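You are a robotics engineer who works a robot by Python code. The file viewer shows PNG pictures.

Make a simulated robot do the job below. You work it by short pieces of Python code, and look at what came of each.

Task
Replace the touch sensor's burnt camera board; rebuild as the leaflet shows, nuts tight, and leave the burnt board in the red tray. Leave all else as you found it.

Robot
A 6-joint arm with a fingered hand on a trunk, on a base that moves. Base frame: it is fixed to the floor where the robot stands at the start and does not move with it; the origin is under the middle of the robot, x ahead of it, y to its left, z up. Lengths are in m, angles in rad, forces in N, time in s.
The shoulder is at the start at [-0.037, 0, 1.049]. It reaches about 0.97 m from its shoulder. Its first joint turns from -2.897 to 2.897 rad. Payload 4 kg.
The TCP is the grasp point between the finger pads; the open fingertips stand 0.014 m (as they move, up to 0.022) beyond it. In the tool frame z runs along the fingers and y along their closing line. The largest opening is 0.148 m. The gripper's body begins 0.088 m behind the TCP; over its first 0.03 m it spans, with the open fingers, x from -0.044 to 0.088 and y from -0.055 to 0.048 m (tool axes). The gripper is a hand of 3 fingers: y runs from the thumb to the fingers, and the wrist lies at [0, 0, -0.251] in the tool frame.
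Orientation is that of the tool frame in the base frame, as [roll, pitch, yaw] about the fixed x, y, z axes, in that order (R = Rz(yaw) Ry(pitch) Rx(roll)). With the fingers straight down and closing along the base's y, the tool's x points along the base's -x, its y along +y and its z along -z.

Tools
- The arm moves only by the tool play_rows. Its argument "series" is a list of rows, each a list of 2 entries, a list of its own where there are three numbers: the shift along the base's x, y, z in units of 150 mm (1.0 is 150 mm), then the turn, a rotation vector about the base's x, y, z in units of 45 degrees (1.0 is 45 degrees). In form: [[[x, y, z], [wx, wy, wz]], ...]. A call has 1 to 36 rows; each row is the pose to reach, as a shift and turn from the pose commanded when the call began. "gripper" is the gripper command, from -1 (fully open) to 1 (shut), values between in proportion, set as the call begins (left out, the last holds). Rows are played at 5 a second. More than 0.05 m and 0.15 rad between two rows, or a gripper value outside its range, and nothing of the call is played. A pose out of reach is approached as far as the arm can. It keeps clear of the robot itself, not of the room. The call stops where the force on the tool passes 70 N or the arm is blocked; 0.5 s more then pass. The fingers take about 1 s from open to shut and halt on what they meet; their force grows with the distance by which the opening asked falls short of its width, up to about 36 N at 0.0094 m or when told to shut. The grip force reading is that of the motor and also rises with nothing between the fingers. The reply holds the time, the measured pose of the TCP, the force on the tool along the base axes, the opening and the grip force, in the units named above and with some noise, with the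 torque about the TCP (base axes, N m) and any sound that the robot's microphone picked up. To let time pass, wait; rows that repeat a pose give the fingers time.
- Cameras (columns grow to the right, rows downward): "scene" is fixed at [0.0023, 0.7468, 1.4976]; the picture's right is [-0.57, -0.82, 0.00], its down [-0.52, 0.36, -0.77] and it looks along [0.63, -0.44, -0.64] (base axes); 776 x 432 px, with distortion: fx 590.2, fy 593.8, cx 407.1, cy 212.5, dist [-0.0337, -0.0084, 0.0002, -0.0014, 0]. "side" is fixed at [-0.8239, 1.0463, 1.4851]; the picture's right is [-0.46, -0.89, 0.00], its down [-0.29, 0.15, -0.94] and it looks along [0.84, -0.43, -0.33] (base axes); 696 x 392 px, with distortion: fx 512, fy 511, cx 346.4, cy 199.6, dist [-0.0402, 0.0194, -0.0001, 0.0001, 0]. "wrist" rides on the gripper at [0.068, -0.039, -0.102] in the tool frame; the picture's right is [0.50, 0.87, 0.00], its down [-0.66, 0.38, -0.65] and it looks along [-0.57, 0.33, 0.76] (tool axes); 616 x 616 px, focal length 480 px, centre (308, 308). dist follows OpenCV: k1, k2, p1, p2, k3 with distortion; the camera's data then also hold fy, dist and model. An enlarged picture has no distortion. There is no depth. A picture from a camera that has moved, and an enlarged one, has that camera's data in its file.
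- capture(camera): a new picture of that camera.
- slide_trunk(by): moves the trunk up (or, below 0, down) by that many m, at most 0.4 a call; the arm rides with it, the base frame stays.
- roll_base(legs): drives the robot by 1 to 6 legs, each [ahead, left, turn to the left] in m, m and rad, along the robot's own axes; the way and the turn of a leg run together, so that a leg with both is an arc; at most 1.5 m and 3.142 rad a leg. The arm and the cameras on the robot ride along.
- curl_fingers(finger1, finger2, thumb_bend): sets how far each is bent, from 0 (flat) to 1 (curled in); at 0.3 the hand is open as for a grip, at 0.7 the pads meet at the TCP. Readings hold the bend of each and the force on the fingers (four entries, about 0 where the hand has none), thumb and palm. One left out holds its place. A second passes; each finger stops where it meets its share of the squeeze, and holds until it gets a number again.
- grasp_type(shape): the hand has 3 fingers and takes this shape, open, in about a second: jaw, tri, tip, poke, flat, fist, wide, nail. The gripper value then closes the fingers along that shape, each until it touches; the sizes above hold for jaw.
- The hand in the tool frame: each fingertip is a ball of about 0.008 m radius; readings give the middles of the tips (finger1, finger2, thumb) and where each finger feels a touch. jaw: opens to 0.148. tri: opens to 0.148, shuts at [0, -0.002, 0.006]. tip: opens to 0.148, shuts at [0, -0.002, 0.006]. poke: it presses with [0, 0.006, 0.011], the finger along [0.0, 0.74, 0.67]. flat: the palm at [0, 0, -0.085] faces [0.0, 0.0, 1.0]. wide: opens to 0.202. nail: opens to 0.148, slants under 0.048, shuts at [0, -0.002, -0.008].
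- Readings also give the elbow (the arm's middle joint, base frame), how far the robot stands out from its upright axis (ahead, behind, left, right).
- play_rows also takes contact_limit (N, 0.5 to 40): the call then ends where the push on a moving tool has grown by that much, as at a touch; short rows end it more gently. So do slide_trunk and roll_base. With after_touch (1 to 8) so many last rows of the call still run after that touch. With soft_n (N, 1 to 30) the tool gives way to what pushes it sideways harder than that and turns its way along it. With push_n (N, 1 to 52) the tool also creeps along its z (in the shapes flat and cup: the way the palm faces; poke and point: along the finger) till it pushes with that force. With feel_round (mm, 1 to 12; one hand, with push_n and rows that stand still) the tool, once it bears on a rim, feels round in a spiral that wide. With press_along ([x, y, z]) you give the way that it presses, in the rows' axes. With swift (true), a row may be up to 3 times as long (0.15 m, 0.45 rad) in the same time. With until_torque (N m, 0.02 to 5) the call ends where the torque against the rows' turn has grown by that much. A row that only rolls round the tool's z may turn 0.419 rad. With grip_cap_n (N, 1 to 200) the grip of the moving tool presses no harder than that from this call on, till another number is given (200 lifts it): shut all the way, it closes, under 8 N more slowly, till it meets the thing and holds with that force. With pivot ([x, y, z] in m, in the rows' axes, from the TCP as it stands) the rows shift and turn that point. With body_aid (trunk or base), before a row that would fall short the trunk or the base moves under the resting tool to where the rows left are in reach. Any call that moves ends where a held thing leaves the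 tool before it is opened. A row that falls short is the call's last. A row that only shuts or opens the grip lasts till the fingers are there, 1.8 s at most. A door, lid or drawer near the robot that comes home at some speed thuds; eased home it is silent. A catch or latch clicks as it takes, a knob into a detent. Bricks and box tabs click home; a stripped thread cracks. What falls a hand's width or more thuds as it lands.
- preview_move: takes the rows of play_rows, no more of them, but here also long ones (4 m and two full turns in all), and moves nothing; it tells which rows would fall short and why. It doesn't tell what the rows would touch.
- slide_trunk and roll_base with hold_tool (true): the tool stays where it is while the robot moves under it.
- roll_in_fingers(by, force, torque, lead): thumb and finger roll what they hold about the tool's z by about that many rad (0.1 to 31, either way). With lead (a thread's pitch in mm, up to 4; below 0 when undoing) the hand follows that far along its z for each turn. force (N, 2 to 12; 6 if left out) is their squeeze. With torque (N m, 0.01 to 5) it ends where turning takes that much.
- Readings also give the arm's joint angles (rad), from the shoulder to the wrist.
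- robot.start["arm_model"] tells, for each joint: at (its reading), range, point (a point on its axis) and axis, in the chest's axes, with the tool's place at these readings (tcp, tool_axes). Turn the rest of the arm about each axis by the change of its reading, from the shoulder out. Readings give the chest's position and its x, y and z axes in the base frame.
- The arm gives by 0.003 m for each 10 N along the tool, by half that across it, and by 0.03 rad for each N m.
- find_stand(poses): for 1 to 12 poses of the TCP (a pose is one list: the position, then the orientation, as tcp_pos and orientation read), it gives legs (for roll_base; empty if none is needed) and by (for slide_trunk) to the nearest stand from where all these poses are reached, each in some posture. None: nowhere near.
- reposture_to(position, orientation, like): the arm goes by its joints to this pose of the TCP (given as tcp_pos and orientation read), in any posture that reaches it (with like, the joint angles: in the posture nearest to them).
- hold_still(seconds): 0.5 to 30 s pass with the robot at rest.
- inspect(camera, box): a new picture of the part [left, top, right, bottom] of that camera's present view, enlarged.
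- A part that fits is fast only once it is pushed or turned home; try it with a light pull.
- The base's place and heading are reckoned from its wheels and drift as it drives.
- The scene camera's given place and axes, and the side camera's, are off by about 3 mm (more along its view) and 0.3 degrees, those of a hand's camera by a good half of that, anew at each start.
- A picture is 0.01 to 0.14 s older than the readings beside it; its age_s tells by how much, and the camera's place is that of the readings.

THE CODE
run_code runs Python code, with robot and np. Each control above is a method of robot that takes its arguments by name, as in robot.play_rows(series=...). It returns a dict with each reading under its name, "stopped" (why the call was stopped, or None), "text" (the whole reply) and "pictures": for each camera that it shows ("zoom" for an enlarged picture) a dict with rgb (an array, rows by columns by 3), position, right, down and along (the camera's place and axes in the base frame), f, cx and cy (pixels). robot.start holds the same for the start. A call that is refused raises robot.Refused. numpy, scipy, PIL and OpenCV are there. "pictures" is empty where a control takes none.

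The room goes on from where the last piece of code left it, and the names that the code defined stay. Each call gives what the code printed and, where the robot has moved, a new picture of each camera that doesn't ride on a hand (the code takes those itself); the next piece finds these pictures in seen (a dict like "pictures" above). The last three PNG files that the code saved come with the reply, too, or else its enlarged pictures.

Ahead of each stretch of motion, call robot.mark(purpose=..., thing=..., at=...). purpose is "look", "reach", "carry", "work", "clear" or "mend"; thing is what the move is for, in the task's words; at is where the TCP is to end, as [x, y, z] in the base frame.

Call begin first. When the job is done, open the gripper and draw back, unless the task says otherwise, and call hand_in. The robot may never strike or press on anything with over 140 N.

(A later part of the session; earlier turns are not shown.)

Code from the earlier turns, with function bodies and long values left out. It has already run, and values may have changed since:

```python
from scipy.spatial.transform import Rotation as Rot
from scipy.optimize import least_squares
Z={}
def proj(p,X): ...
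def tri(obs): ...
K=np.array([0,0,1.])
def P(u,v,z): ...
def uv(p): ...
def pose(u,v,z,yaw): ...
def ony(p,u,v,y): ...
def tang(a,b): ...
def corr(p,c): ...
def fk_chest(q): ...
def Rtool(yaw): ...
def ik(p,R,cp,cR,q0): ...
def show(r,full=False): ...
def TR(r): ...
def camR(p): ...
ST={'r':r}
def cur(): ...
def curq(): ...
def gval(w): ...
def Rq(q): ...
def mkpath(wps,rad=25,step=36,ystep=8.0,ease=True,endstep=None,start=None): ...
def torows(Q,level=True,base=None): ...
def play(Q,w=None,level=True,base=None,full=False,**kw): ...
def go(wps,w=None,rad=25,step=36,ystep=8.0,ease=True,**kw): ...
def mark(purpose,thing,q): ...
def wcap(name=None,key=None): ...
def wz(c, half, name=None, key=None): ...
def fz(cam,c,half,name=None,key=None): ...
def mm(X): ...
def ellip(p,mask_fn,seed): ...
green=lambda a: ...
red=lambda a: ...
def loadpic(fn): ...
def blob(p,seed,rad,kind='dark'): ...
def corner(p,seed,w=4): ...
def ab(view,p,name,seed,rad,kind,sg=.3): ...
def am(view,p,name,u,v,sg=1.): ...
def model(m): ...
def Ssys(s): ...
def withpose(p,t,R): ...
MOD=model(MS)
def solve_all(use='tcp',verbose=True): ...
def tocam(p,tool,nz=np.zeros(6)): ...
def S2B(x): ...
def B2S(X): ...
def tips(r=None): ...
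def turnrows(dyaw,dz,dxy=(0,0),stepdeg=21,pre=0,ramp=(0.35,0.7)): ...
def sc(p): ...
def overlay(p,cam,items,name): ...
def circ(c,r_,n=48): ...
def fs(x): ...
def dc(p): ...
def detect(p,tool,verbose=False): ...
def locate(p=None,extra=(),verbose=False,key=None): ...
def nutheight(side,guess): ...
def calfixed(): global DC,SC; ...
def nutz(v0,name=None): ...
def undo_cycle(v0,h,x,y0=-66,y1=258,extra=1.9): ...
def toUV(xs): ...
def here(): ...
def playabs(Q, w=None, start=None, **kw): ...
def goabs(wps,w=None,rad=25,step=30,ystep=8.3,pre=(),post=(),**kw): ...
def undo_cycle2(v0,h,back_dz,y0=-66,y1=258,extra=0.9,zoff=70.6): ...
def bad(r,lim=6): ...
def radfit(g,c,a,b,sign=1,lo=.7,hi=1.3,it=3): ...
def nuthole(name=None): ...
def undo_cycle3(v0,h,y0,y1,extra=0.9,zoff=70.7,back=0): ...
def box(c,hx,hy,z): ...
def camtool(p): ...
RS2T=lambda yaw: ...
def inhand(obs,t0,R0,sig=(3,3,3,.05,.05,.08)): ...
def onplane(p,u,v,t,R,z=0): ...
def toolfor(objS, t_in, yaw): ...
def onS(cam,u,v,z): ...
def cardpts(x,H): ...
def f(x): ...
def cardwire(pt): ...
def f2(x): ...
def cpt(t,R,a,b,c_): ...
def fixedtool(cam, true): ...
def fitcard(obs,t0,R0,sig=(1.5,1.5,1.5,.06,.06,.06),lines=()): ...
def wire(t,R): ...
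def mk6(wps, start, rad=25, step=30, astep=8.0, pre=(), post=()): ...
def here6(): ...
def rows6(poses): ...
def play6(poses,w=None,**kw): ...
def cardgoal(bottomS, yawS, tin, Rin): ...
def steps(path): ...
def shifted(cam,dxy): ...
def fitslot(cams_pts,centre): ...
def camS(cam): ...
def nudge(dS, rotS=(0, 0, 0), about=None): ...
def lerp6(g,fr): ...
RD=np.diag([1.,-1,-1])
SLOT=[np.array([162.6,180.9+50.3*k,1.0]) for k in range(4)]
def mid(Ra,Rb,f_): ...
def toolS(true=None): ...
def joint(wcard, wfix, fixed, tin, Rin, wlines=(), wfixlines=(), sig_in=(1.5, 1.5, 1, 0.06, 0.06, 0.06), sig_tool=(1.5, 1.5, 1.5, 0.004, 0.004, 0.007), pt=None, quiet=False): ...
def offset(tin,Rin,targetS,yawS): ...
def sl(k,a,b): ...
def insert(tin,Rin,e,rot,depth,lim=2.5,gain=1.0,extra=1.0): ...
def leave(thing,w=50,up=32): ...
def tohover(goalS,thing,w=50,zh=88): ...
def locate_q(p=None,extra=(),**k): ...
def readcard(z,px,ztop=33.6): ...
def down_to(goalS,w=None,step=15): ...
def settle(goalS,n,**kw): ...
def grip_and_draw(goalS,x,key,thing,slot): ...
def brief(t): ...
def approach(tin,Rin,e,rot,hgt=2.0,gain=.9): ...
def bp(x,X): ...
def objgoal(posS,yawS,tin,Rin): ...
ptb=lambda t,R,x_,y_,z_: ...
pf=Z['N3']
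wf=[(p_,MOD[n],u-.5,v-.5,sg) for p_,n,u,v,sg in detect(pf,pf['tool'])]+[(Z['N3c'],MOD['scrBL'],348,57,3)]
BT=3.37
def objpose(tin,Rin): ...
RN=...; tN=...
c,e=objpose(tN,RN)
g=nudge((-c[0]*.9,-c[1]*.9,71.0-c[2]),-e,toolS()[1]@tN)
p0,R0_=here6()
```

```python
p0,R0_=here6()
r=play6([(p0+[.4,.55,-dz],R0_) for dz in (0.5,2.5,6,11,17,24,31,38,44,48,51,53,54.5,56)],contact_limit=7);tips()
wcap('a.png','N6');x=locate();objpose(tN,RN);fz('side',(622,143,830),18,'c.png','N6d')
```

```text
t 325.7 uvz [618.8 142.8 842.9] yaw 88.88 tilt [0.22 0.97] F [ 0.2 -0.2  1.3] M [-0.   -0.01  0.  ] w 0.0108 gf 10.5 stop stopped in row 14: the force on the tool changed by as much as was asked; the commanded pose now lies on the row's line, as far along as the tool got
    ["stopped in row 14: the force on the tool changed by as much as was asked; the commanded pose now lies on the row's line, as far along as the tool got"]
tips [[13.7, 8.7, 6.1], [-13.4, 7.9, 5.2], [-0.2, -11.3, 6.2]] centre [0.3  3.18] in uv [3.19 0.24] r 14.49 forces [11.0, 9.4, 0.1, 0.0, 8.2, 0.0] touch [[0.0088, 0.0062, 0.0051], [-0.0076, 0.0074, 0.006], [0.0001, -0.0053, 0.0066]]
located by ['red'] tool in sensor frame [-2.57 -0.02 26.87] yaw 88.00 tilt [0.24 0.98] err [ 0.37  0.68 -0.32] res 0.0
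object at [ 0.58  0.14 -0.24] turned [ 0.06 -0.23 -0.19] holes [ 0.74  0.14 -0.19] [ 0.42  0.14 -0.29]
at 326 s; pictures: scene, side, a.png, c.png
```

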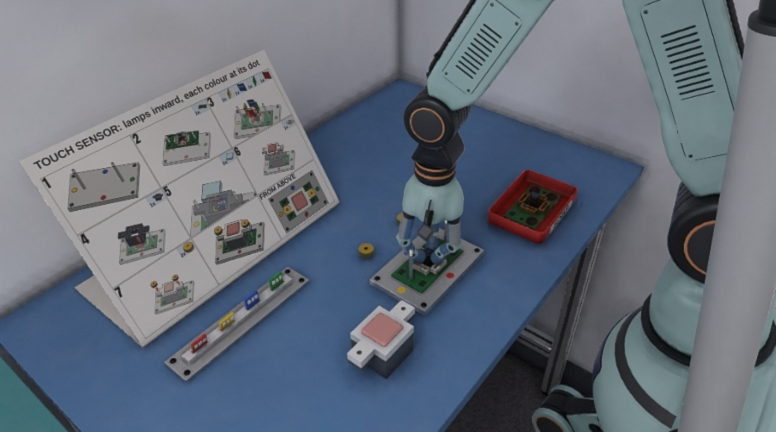

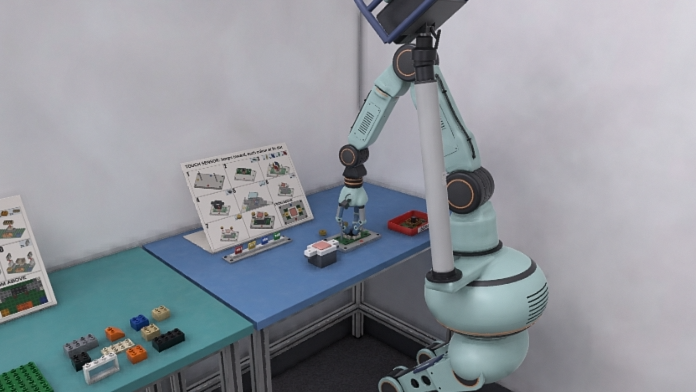

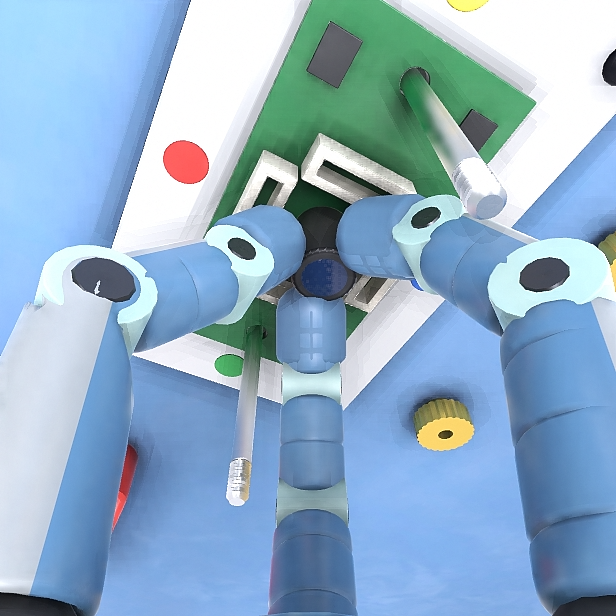

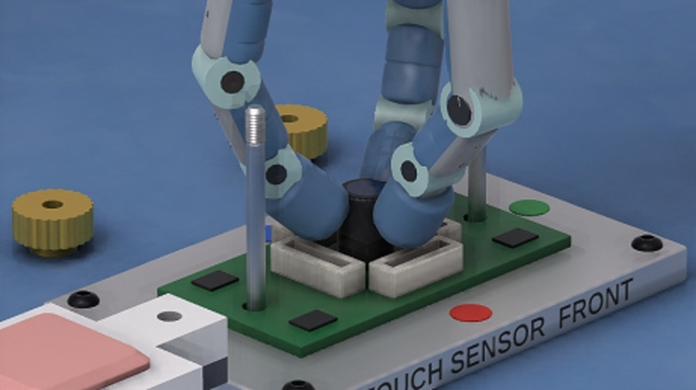

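```python
def torack(goalS,thing,w=48,zh=46):
    tg=toUV([goalS[0],goalS[1],zh,goalS[3]]);mark('reach',thing,toUV(goalS));p0,R0_=here6();Rg=Rtool(tg[3])
    top=np.r_[p0[:2],max(p0[2],908)];d=(tg[:3]-p0)[:2];d/=np.linalg.norm(d)
    wps=[(top,R0_)] if p0[2]<900 else []
    wps+=[(np.r_[p0[:2]+d*50,914],mid(R0_,Rg,.2)),(tg[:3]+np.r_[-d*20,25],mid(R0_,Rg,.97)),(tg[:3],Rg)]
    return play6(mk6(wps,(p0,R0_),rad=18,step=30,astep=7.3),w=w)
RACKOFF=np.array([-0.8,2.3,0])
leave('new camera board',w=38,up=26)
gG=np.r_[SLOT[0][:2]+RACKOFF[:2]+[0.8,9],19.5,180]
torack(gG,'green lamp board')
wcap('a.png','G0');z=wz((295,195),60,'b.png','G0z');fz('scene',(622,143,830),30,'c.png','N7s')
```

```text
t 328.3 uvz [618.3 143.  867.4] yaw 88.88 tilt [0.34 0.97] F [ 0.3  0.1 -0.6] M [-0.01 -0.01 -0.04] w 0.0395 gf 0.0 stop None
t 332.1 uvz [780.1 336.8 860.3] yaw 180.91 tilt [ 0.   -0.15] F [-1.1  0.7  0.5] M [-0.01  0.01  0.  ] w 0.0485 gf 0.1 stop None
at 332 s; pictures: scene, side, a.png, b.png, c.png
```

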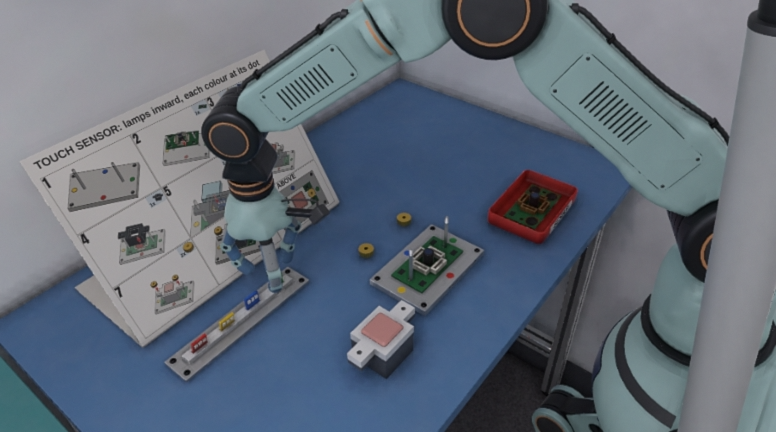

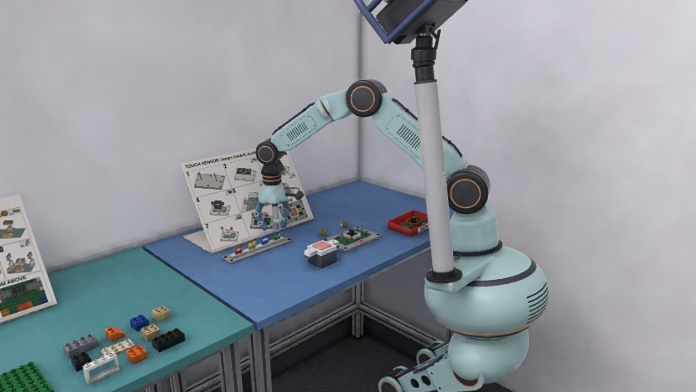

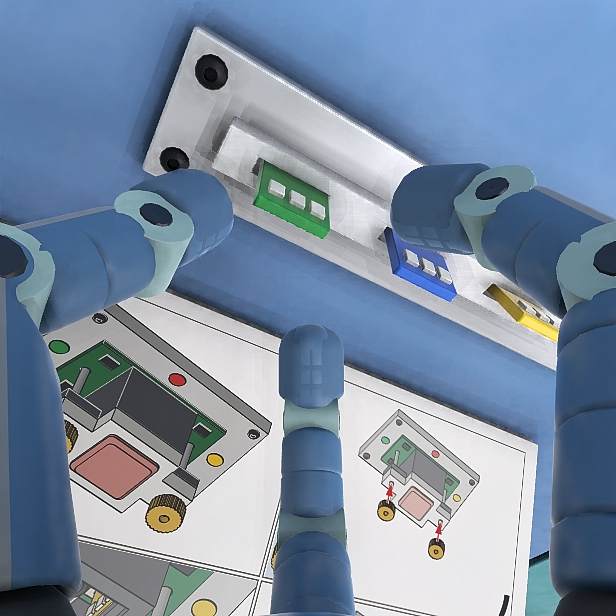

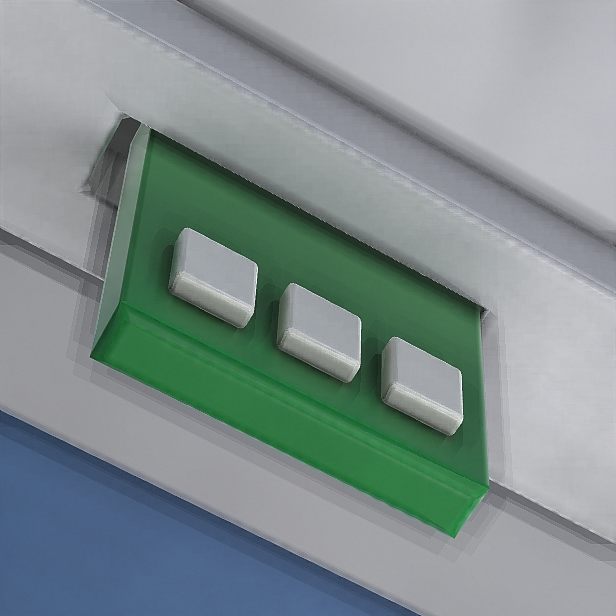

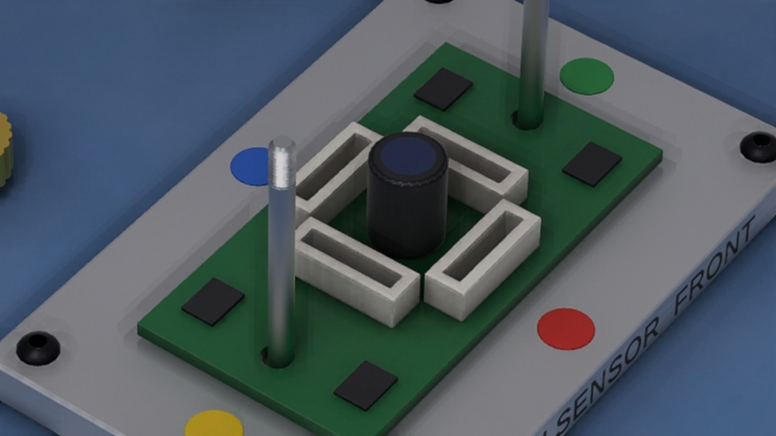

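```python
def cardseen(z,px,lines,t0):
    cw=camtool(z)
    ob=[(cw,X,u,v,1.5) for X,(u,v) in zip(((-1,1,0),(-1,-1,0),(1,-1,0),(1,1,0)),px)]
    ln=[(cw,(1,b,0),(1,b,1),u,v,1.5) for b,(u,v) in zip((1,-1),lines)]
    return fitcard(ob,np.array(t0,float),RD,sig=(4,4,.7,.08,.1,.05),lines=ln)
def grippoint(t,R,want=(0.8,-9.0,-2.9),depth=9.0):
    # shift (sensor axes) that brings the card's line of contact to its wanted place in the hand
    c=t+R@np.array([0,0,-depth]);d=np.array([c[0]-want[0],c[1]-want[1],t[2]-want[2]])
    return toolS()[1]@d
t_,R_=cardseen(Z['G0z'],[(90,357),(455,539),(490,486),(121,301)],[(150,127),(483,311)],(0.8,-9,toolS(cur())[0][2]-22.4))
d=grippoint(t_,R_);print(d)
g=nudge(d);p0,R0_=here6()
r=play6(mk6([(np.r_[g[0][:2],p0[2]-10],R0_),g],(p0,R0_),rad=8,step=12))
wcap('a.png','G1');z=wz((290,250),70,'b.png','G1z')
```

```text
card top centre [ 0.84 -7.4  20.42] moved [ 0.04  1.6  -1.77] turned deg [ 0.   1.2 -0.2] sd [0.25 0.12 0.48] [0.7 1.2 0.4] 
 res [-0.2  0.2 -0.2 -1.5  0.2  0.5 -0.   0.2 -1.   0.7]
[ -0.2237   1.5911 -23.323 ]
t 333.2 uvz [781.1 339.3 837.4] yaw 180.86 tilt [ 0.   -0.15] F [ 0.5  0.8 -0.3] M [-0.03 -0.02  0.03] w 0.0485 gf 0.0 stop None
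at 333 s; pictures: scene, side, a.png, b.png
```

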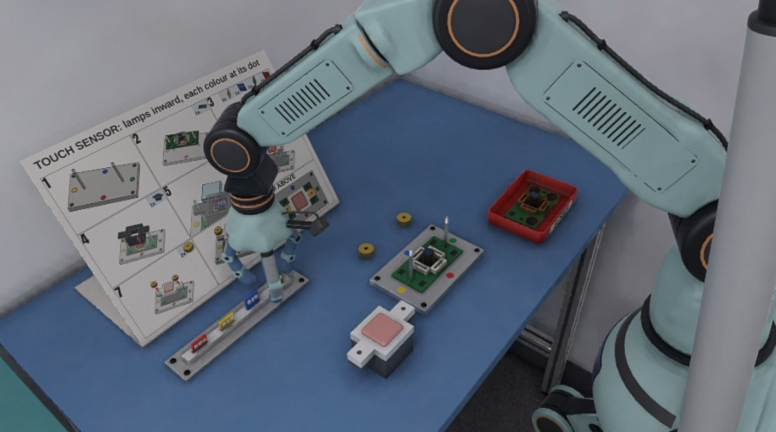

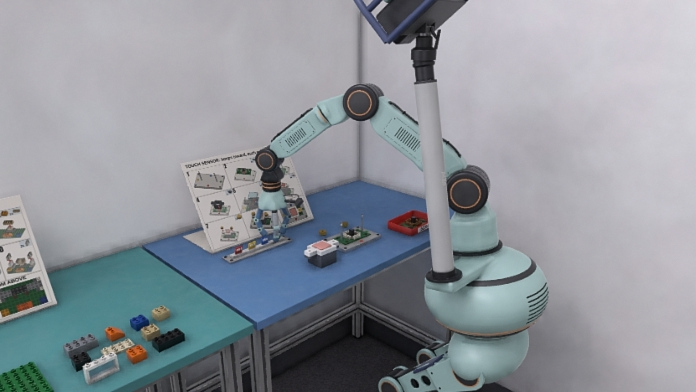

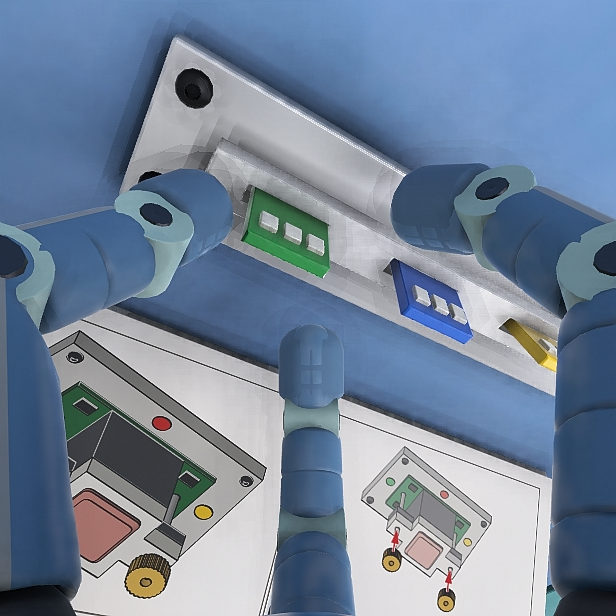

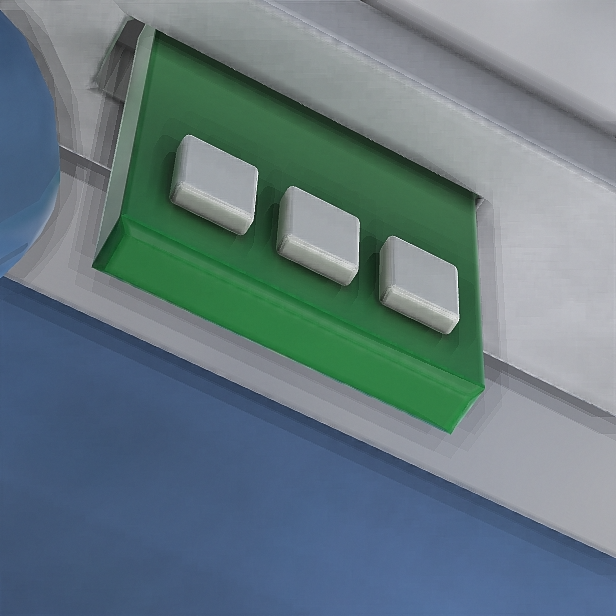

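```python
t_,R_=cardseen(Z['G1z'],[(93,267),(451,433),(485,388),(124,214)],[(155,28),(475,197)],(0.8,-9,-2.5))
d=grippoint(t_,R_);print(d)
def take_card(d,thing,at,key,cap=8):
    g=nudge(np.array(d)*.8);r=play6([g]*9,w=0,grip_cap_n=cap);tips()
    if min(r['finger forces'][i] for i in(0,1,4))<1.3 or bad(r,4): print('CHECK');ok=False
    else:
        mark('carry',thing,toUV(at));p0,R0_=here6();r=play6([(p0+[0,0,dz],R0_) for dz in (0.7,2.5,5,9,15)]);tips();ok=True
    wcap('a.png',key);wz((290,250),70,'b.png',key+'z');return ok
take_card(d,'green lamp board: into the socket at the green dot',[8,-21,31,90],'G2')
```

```text
card top centre [ 2.18 -9.1  -1.65] moved [ 1.38 -0.1   0.85] turned deg [0.7 1.2 0.6] sd [0.24 0.11 0.38] [0.6 1.  0.4] 
 res [-0.1 -0.5 -0.2  0.3  0.8  0.  -0.2  0.3  0.1 -0. ]
[-1.5723 -0.2102 -1.2469]
t 335.5 uvz [779.5 339.7 836.8] yaw 180.86 tilt [ 0.   -0.15] F [-0.2 -1.  -0.1] M [ 0.02 -0.01 -0.01] w 0.0199 gf 7.3 stop None
    ['mean force: [0.15, -0.07, 0.05]']
tips [[7.4, 4.9, 5.8], [-8.9, 4.1, 5.3], [0.3, -26.0, 6.1]] centre [-0.06 -9.65] in uv [ 0.2  -9.65] r 16.35 forces [5.2, 4.2, 0.0, 0.0, 4.8, 0.1] touch [[0.0026, 0.0015, 0.0054], [-0.003, 0.0045, 0.0071], [0.0, -0.0202, 0.0058]]
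t 336.9 uvz [779.1 340.6 852.2] yaw 180.86 tilt [ 0.06 -0.15] F [ 0.7  0.5 -0.8] M [ 0.01 -0.    0.01] w 0.0195 gf 7.8 stop None
tips [[7.1, 4.1, 5.4], [-8.6, 3.8, 5.0], [0.3, -26.0, 6.1]] centre [ -0.48 -10.  ] in uv [  0.63 -10.  ] r 16.01 forces [7.6, 5.9, 0.0, 0.0, 6.9, 0.0] touch [[0.0027, 0.0002, 0.0053], [-0.0017, 0.0025, 0.0061], [0.0004, -0.0207, 0.0057]]
at 337 s; pictures: scene, side, a.png, b.png
```

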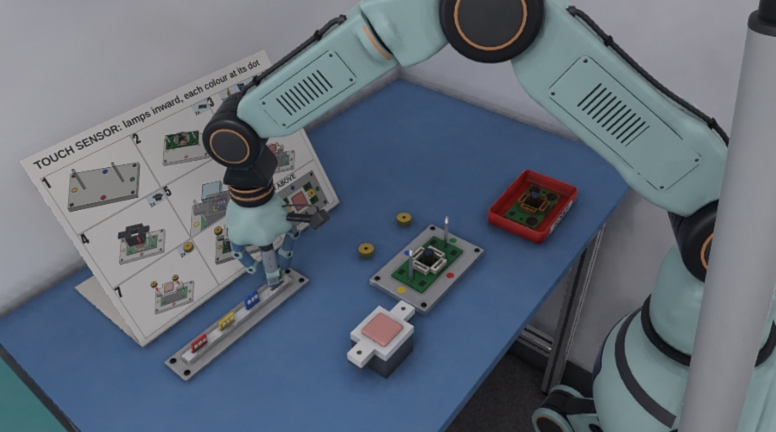

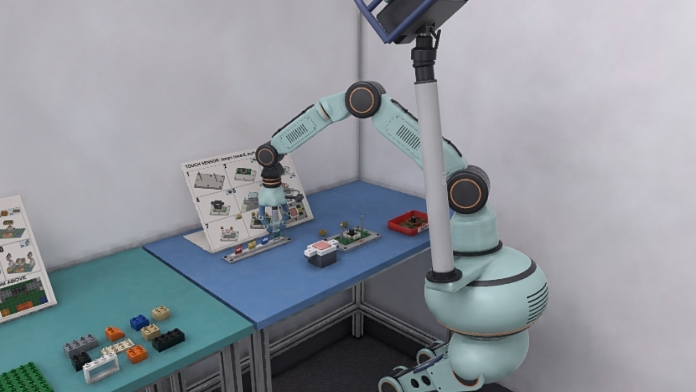

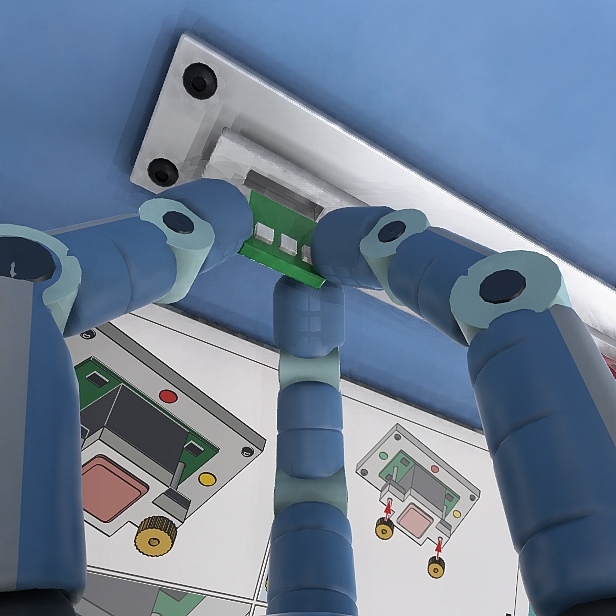

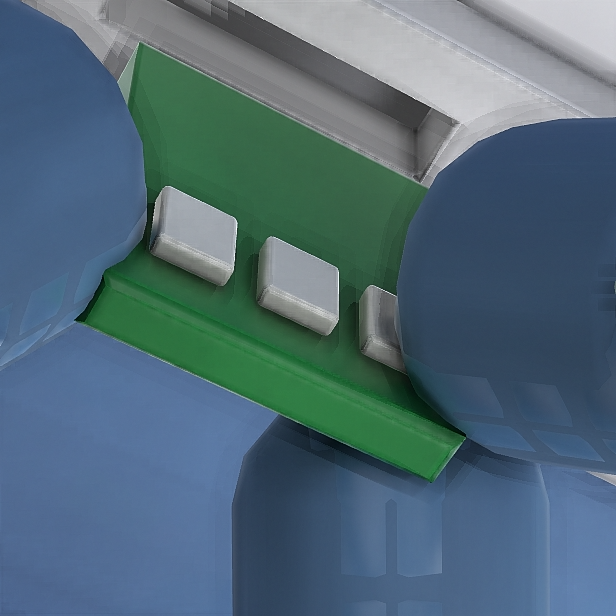

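```python
def inhand_card(z,px,bl):
    cw=camtool(z)
    ob=[(cw,X,u,v,1.5) for X,(u,v) in zip(((-1,1,0),(-1,-1,0),(1,-1,0),(1,1,0),(1,1,1)),px) if u is not None]
    return fitcard(ob,np.array([0.0,-8,-3.0]),RD,sig=(2,2,2,.08,.08,.08),lines=[(cw,(1,1,1),(1,-1,1),bl[0],bl[1],1.5)])
tG,RG=inhand_card(Z['G2z'],[(76,320),(432,483),(467,437),(106,271),(140,42)],(427,186))
SOCK={'green':(np.array([0,-20.85,12.4]),90),'blue':(np.array([20.85,0,12.4]),180),'yellow':(np.array([0,20.85,12.4]),270),'red':(np.array([-20.85,0,12.4]),0)}
BOFF=np.array([0.3,0.1,0])
def tosocket(col,tin,Rin,h=6.0):
    c,y=SOCK[col];g=cardgoal(c+BOFF+[0,0,h],y,tin,Rin);p0,R0_=here6();d=(g[0]-p0)[:2];d/=np.linalg.norm(d)
    Rm=lambda f_: Rot.from_rotvec(K*np.radians((y-180)*f_)).as_matrix()@mid(R0_,Rot.from_rotvec(K*np.radians(180-y)).as_matrix()@g[1],f_)
    path=mk6([(p0+np.r_[d*5,35],Rm(.03)),(np.r_[p0[:2]+d*70,912],Rm(.35)),(np.r_[g[0][:2]-d*70,920],Rm(.7)),(np.r_[g[0][:2],915],g[1]),(g[0]+[0,0,18],g[1]),g],(p0,R0_),rad=20,step=28,astep=7.3)
    r=play6(path);tips();return r
tosocket('green',tG,RG)
wcap('a.png','G3');x=locate();wz((290,235),70,'b.png','G3z');fz('side',(622,135,840),14,'c.png','G3d')
```

```text
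card top centre [-1.07 -8.53 -2.5 ] moved [-1.07 -0.53  0.5 ] turned deg [ 0.5 -1.7  0.2] sd [0.24 0.11 0.35] [0.2 0.2 0.3] 
 res [-0.   1.4  0.3 -0.  -0.2 -0.2 -0.  -0.9  0.2 -0.4 -0.3]
t 340.7 uvz [631.3 124.5 860.9] yaw 91.35 tilt [0.28 1.55] F [ 0.3 -0.7 -0.1] M [-0.02 -0.05 -0.02] w 0.0208 gf 7.7 stop None
tips [[7.8, 5.1, 5.6], [-8.7, 5.1, 5.0], [-0.2, -24.9, 5.8]] centre [-0.45 -8.77] in uv [-8.75 -0.65] r 16.14 forces [8.0, 5.7, 0.0, 0.0, 7.1, 0.1] touch [[0.0041, 0.0014, 0.0063], [-0.0022, 0.0049, 0.0054], [0.0004, -0.0201, 0.0049]]
located by ['red', 'blue'] tool in sensor frame [  9.28 -19.54  44.94] yaw 90.46 tilt [0.29 1.54] err [-0.01 -0.37 -0.25] res 0.1
at 341 s; pictures: scene, side, a.png, b.png, c.png
```

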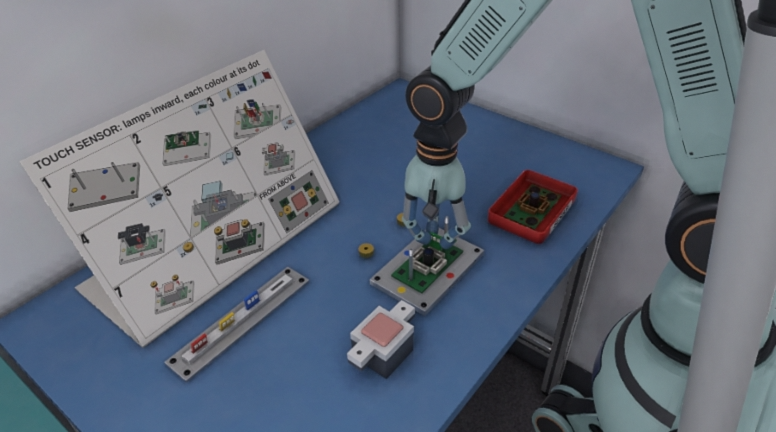

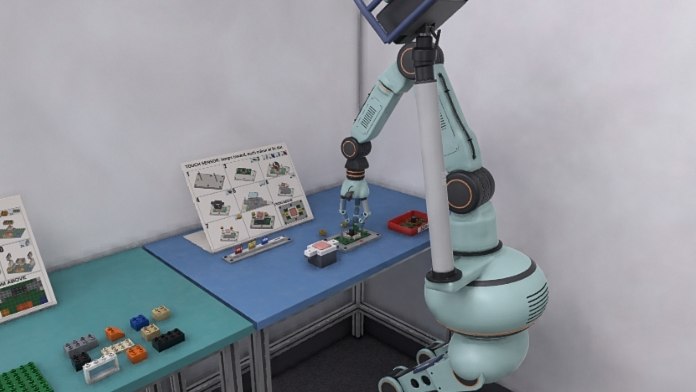

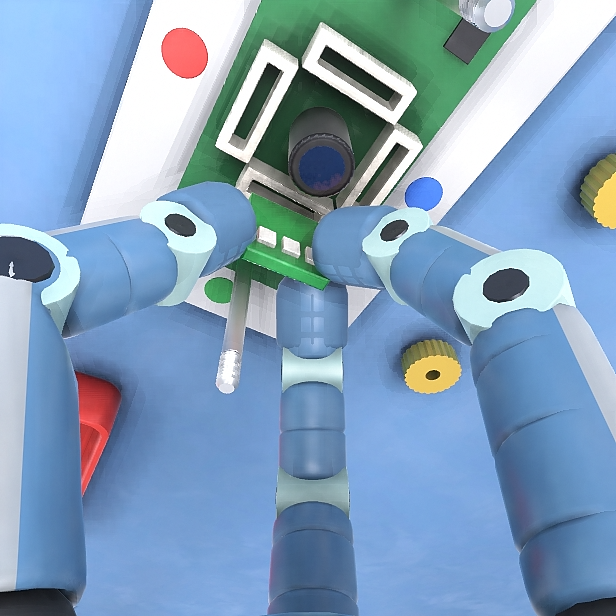

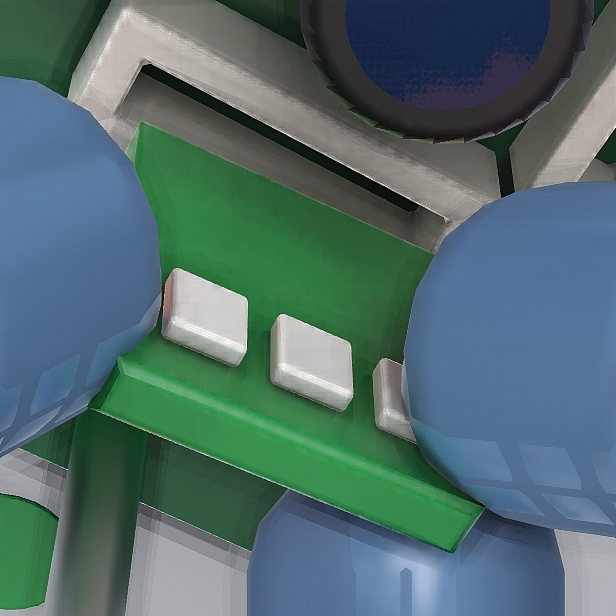

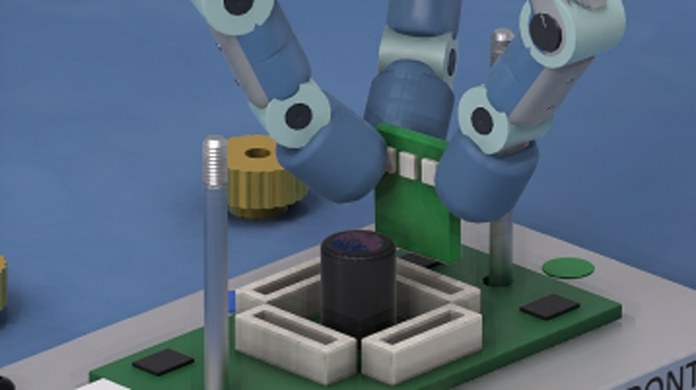

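```python
z=wz((315,125),112,'a.png','G3s')
```

```text
at 341 s; pictures: a.png
```

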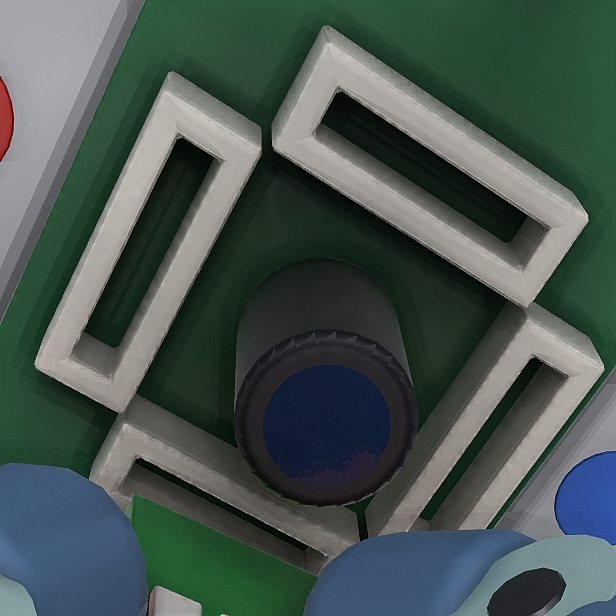

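```python
cs=camS(tocam(Z['G3s'],Z['G3s']['tool'],ST['nz']))
# (socket angle, kind, along sign, radial index, u, v): along = +1 anticlockwise
OBS=[(90,'o',1,0,271,147),(90,'o',-1,0,529,307),(90,'o',-1,1,589,216),(90,'s',1,1,339,88),(90,'s',-1,1,553,228),(90,'s',1,0,312,135),
 (180,'o',-1,0,262,152),(180,'o',1,0,122,412),(180,'o',1,1,35,365),(180,'s',-1,1,177,133),(180,'s',-1,0,221,160),(180,'s',1,1,69,352),(180,'s',1,0,113,376),
 (0,'o',1,1,604,371),(0,'s',1,0,534,355),(0,'s',1,1,569,377),(270,'s',-1,0,137,455),(270,'s',1,0,330,555)]
def sp(x,ang,kind,a,i):
    hl,hw=(x[4],x[5]) if kind=='o' else (x[6],x[7]);rr=x[3]+(2*i-1)*hw;th=np.radians(ang+x[2])
    return np.array([x[0]+rr*np.cos(th)-a*hl*np.sin(th),x[1]+rr*np.sin(th)+a*hl*np.cos(th),x[8]])
f_=lambda x:np.r_[np.concatenate([proj(cs,sp(x,*o[:4]))-[o[4]+.5,o[5]+.5] for o in OBS]),proj(cs,np.array([x[0],x[1],x[9]]))-[326.5,424.5],(x[8]-12.4)/.3,(x[9]-28)/.5]
so=least_squares(f_,[0,0,0,20.85,15,5,12.4,2.4,12.4,28],loss='soft_l1');print(so.x.round(2),so.fun.round(1));SK=so.x.copy()
```

```text
[ 0.79  0.14 -0.2  21.   14.97  5.13 12.33  2.39 12.55 27.3 ] [ 3.2 -0.1 -3.3  0.4 -0.2  0.3  0.5 -1.8 -2.5 -0.6  0.8 -0.1 -0.8 -1.4  0.7  0.  -0.6 -0.3  1.3 -0.   1.6  0.7 -0.1  4.3 -2.7  2.8  0.7 -2.3 -1.  -0.4 -0.2
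 -0.1  0.1  0.2 -2.3  0.5  0.8  0.3  0.5 -1.4]
at 341 s; pictures: none, as the robot has not moved
```

```python
def sk(ang,kind,a,i): return sp(SK,ang,kind,a,i)
def sockc(col):
    ang={'green':270,'blue':0,'yellow':90,'red':180}[col];return (sk(ang,'s',1,0)+sk(ang,'s',-1,1))/2,ang+180+SK[2]
zz=Z['G3z'];pf=Z['G3']
wf=[(p_,MOD[n],u-.5,v-.5,sg) for p_,n,u,v,sg in detect(pf,pf['tool'])]+[(Z['G3s'],sk(*o[:4]),o[4],o[5],2) for o in OBS]+[(zz,sk(270,'s',-1,0),143,62,2),(zz,sk(270,'s',1,0),446,217,2)]
tG,RG=joint([(zz,(-1,1,0),90,407,1.5),(zz,(-1,-1,0),453,553,1.5),(zz,(1,-1,0),485,507,1.5),(zz,(1,1,0),120,356,1.5),(zz,(1,1,1),141,121,1.5)],wf,
 [(camS(dc(Z['G3d'])),[((SK[0],SK[1],27.6),358,241),((0,48,69),214,137),((0,-48,69),502,31),(MOD['green'],569,268),(sk(90,'o',1,1),339,346),(sk(180,'o',-1,1),381,345),(sk(180,'o',1,1),480,310)],[((1,-1,1),376,236),((1,1,1),451,263),((-1,1,1),461,259),((1,-1,0),377,129)],1.5)],
 tG,RG,wlines=[(zz,(1,1,1),(1,-1,1),433,255,1.5)])
cS_,yS_=sockc('green');e,rot=offset(tG,RG,cS_,yS_)
```

```text
tool err [ 0.   -0.14 -0.1 ] [-0.07 -0.   -0.04] in-hand change [ 0.08  1.09 -0.51] [ 1.4 -0.3 -1.7] foot sd [0.13 0.16 0.29] 
 res [ 0.6  0.6 -0.6  0.6 -0.  -0.3 -0.4 -0.8  0.2  0.1  0.2 -0.  -0.2 -0.1 -0.1  1.5 -0.  -1.7  0.3 -0.1  0.2  0.2 -0.8 -1.3 -0.2  0.4  0.  -0.4 -0.7  0.3 -0.
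 -0.3 -0.2  0.6  0.   0.8  0.4 -0.1  2.1 -1.4  1.4  0.3 -1.1 -0.5 -0.2 -0.1  0.   0.   0.1 -1.2  0.2  0.8 -1.1  1.8  1.6 -0.1 -0.2  0.  -0.1  0.8 -3.8  0.1
 -3.7 -1.6 -1.2 -9.3  1.9  8.1  2.6  1.3  2.   0.1  2.4 -0.1  0.2  0.7 -0.4 -2.4 -1.2]
foot rel. target [ 0.37 -0.05  6.67] turned [-0.56  1.52  2.2 ]
at 341 s; pictures: none, as the robot has not moved
```

```python
approach(tG,RG,e,rot,hgt=1.6,gain=.9)
wcap('a.png','G4');x=locate();wz((290,235),70,'b.png','G4z');fz('side',(622,135,840),14,'c.png','G4d');offset(tG,RG,cS_,yS_)
```

```text
t 341.6 uvz [629.9 122.9 854.7] yaw 89.17 tilt [1.78 2.04] F [ 0.1 -1.7 -0.8] M [ 0.   -0.03  0.  ] w 0.0208 gf 8.0 stop None
located by ['red', 'blue'] tool in sensor frame [  9.01 -20.13  39.52] yaw 88.27 tilt [1.82 2.05] err [1.07 0.6  0.53] res 0.1
foot rel. target [ 0.7  -0.12  1.01] turned [ 0.04  0.05 -0.03]
at 342 s; pictures: scene, side, a.png, b.png, c.png
```

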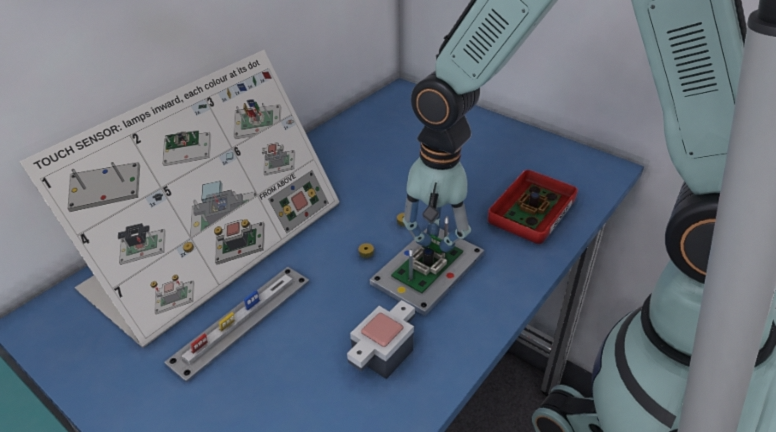

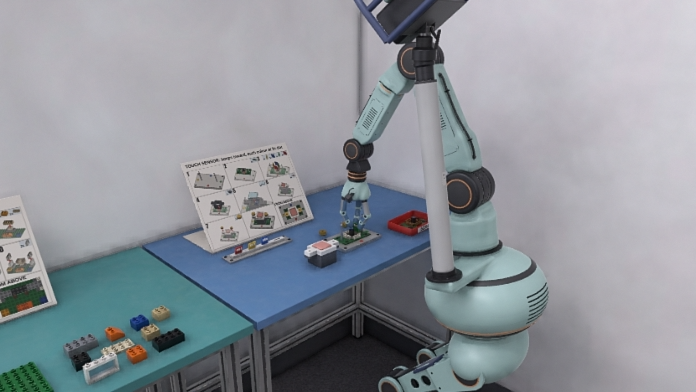

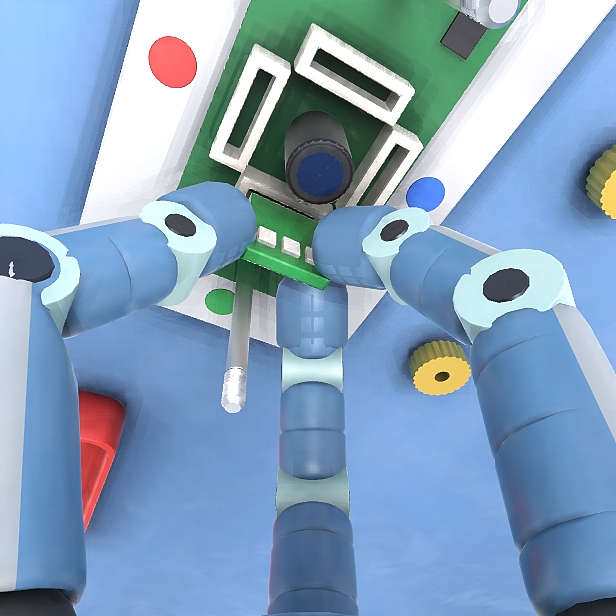

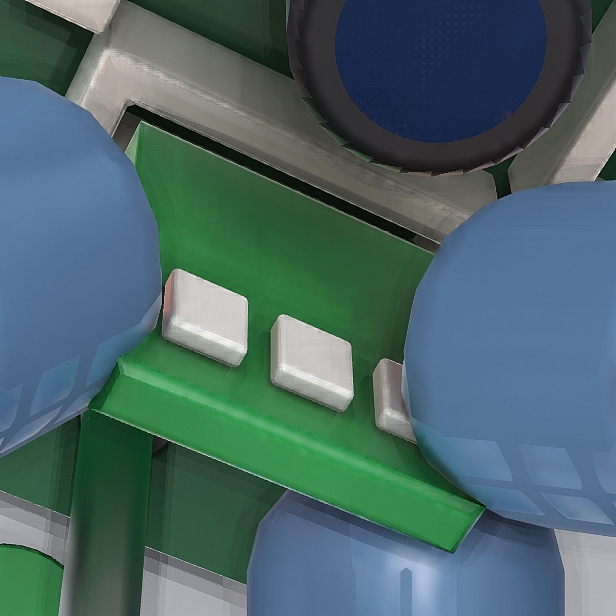

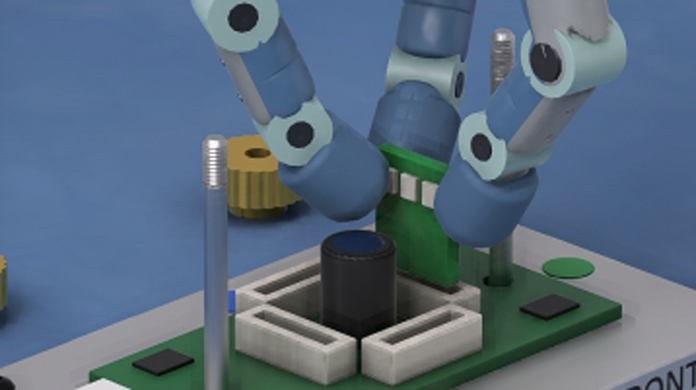

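```python
def push_in(e,zs=(0,0.7,1.7,3,5,7,8.5,9.7,11),lim=3.5,gain=.8):
    g=nudge((-e[0]*gain,-e[1]*gain,0));return play6([(g[0]-[0,0,dz+(e[2]-1)*min(1,dz/1.7)],g[1]) for dz in zs],contact_limit=lim)
e,rot=offset(tG,RG,cS_,yS_)
r=push_in(e);tips()
wcap('a.png','G5');x=locate();wz((290,235),70,'b.png','G5z');fz('side',(622,135,840),14,'c.png','G5d');offset(tG,RG,cS_,yS_)
```

```text
foot rel. target [ 0.7  -0.12  1.01] turned [ 0.04  0.05 -0.03]
t 343.2 uvz [629.  123.6 853.9] yaw 89.06 tilt [1.79 2.03] F [ 0.4 -0.1  1.6] M [-0.02  0.02 -0.01] w 0.0209 gf 7.8 stop stopped in row 5: the force on the tool changed by as much as was asked; the commanded pose now lies on the row's line, as far along as the tool got
    ["stopped in row 5: the force on the tool changed by as much as was asked; the commanded pose now lies on the row's line, as far along as the tool got"]
tips [[7.6, 4.9, 5.6], [-8.3, 5.6, 5.3], [-0.2, -24.9, 5.8]] centre [-0.97 -8.78] in uv [-8.79 -0.81] r 16.14 forces [8.1, 5.9, 0.0, 0.1, 6.6, 0.0] touch [[0.003, 0.0031, 0.0061], [-0.0032, 0.0045, 0.0063], [-0.0005, -0.0186, 0.0046]]
located by ['red', 'blue'] tool in sensor frame [  7.92 -19.44  38.39] yaw 88.22 tilt [1.81 2.04] err [0.89 0.55 0.19] res 0.1
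foot rel. target [-0.39  0.58 -0.12] turned [ 0.03  0.06 -0.08]
at 343 s; pictures: scene, side, a.png, b.png, c.png
```

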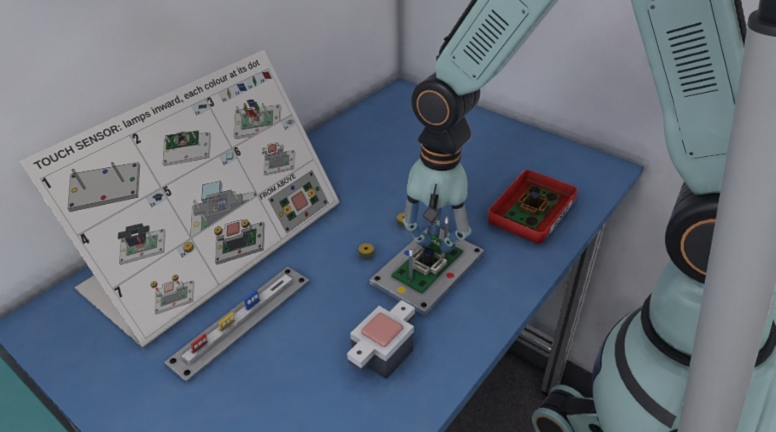

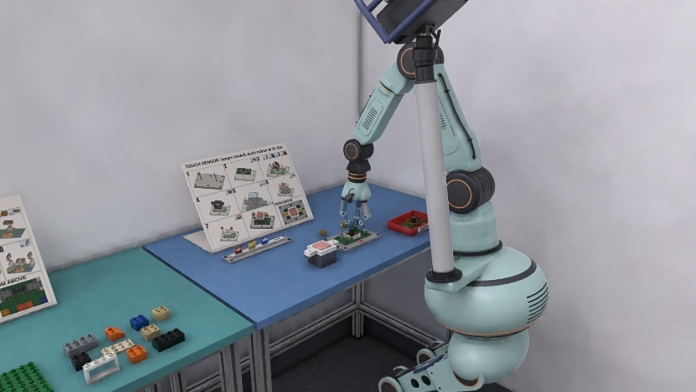

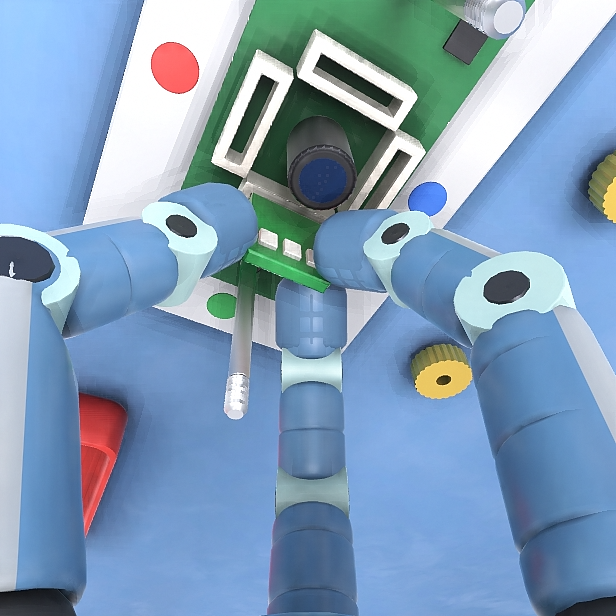

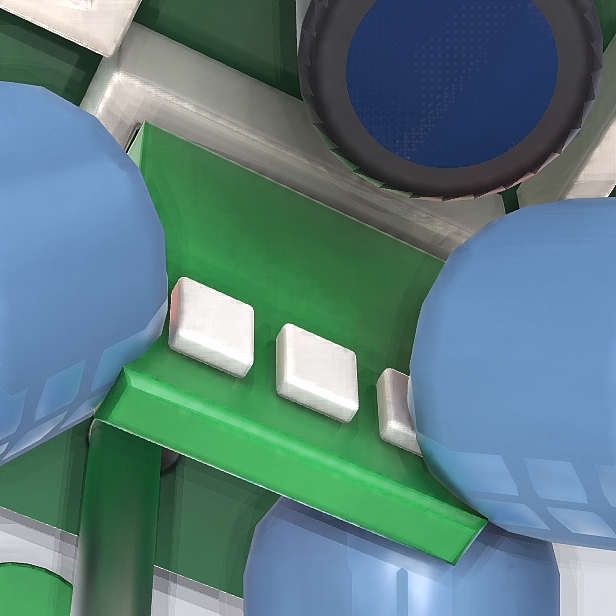

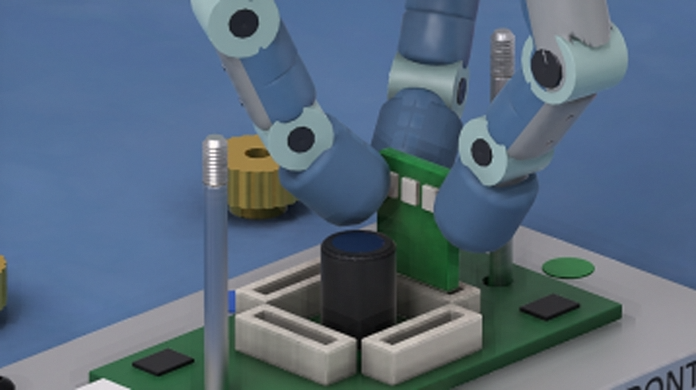

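```python
g=nudge((0.2,-0.6,0))
r=play6([(g[0]+[0,0,dz],g[1]) for dz in (0.6,0.4,-0.5,-1.7,-3.5,-5.5,-7,-8.2,-9.5)],contact_limit=3.5);tips()
wcap('a.png','G6');x=locate();wz((290,235),70,'b.png','G6z');fz('side',(622,135,840),14,'c.png','G6d');offset(tG,RG,cS_,yS_)
```

```text
t 345.5 uvz [628.4 122.7 844.8] yaw 89.06 tilt [1.79 2.03] F [ 1.  -0.2  2.9] M [-0.02  0.03 -0.06] w 0.0199 gf 7.6 stop None
tips [[7.5, 4.9, 6.1], [-8.3, 5.6, 5.3], [-0.2, -24.9, 5.8]] centre [-1.02 -8.79] in uv [-8.8  -0.87] r 16.13 forces [8.6, 5.9, 0.1, 0.0, 6.3, 0.1] touch [[0.0026, 0.0016, 0.0054], [-0.0018, 0.0045, 0.0062], [0.0003, -0.0193, 0.0053]]
located by ['red'] tool in sensor frame [  7.33 -21.22  29.11] yaw 88.23 tilt [1.8  2.03] err [ 0.96 -0.27  0.02] res 0.0
foot rel. target [-0.98 -1.21 -9.4 ] turned [ 0.02  0.07 -0.08]
at 345 s; pictures: scene, side, a.png, b.png, c.png
```

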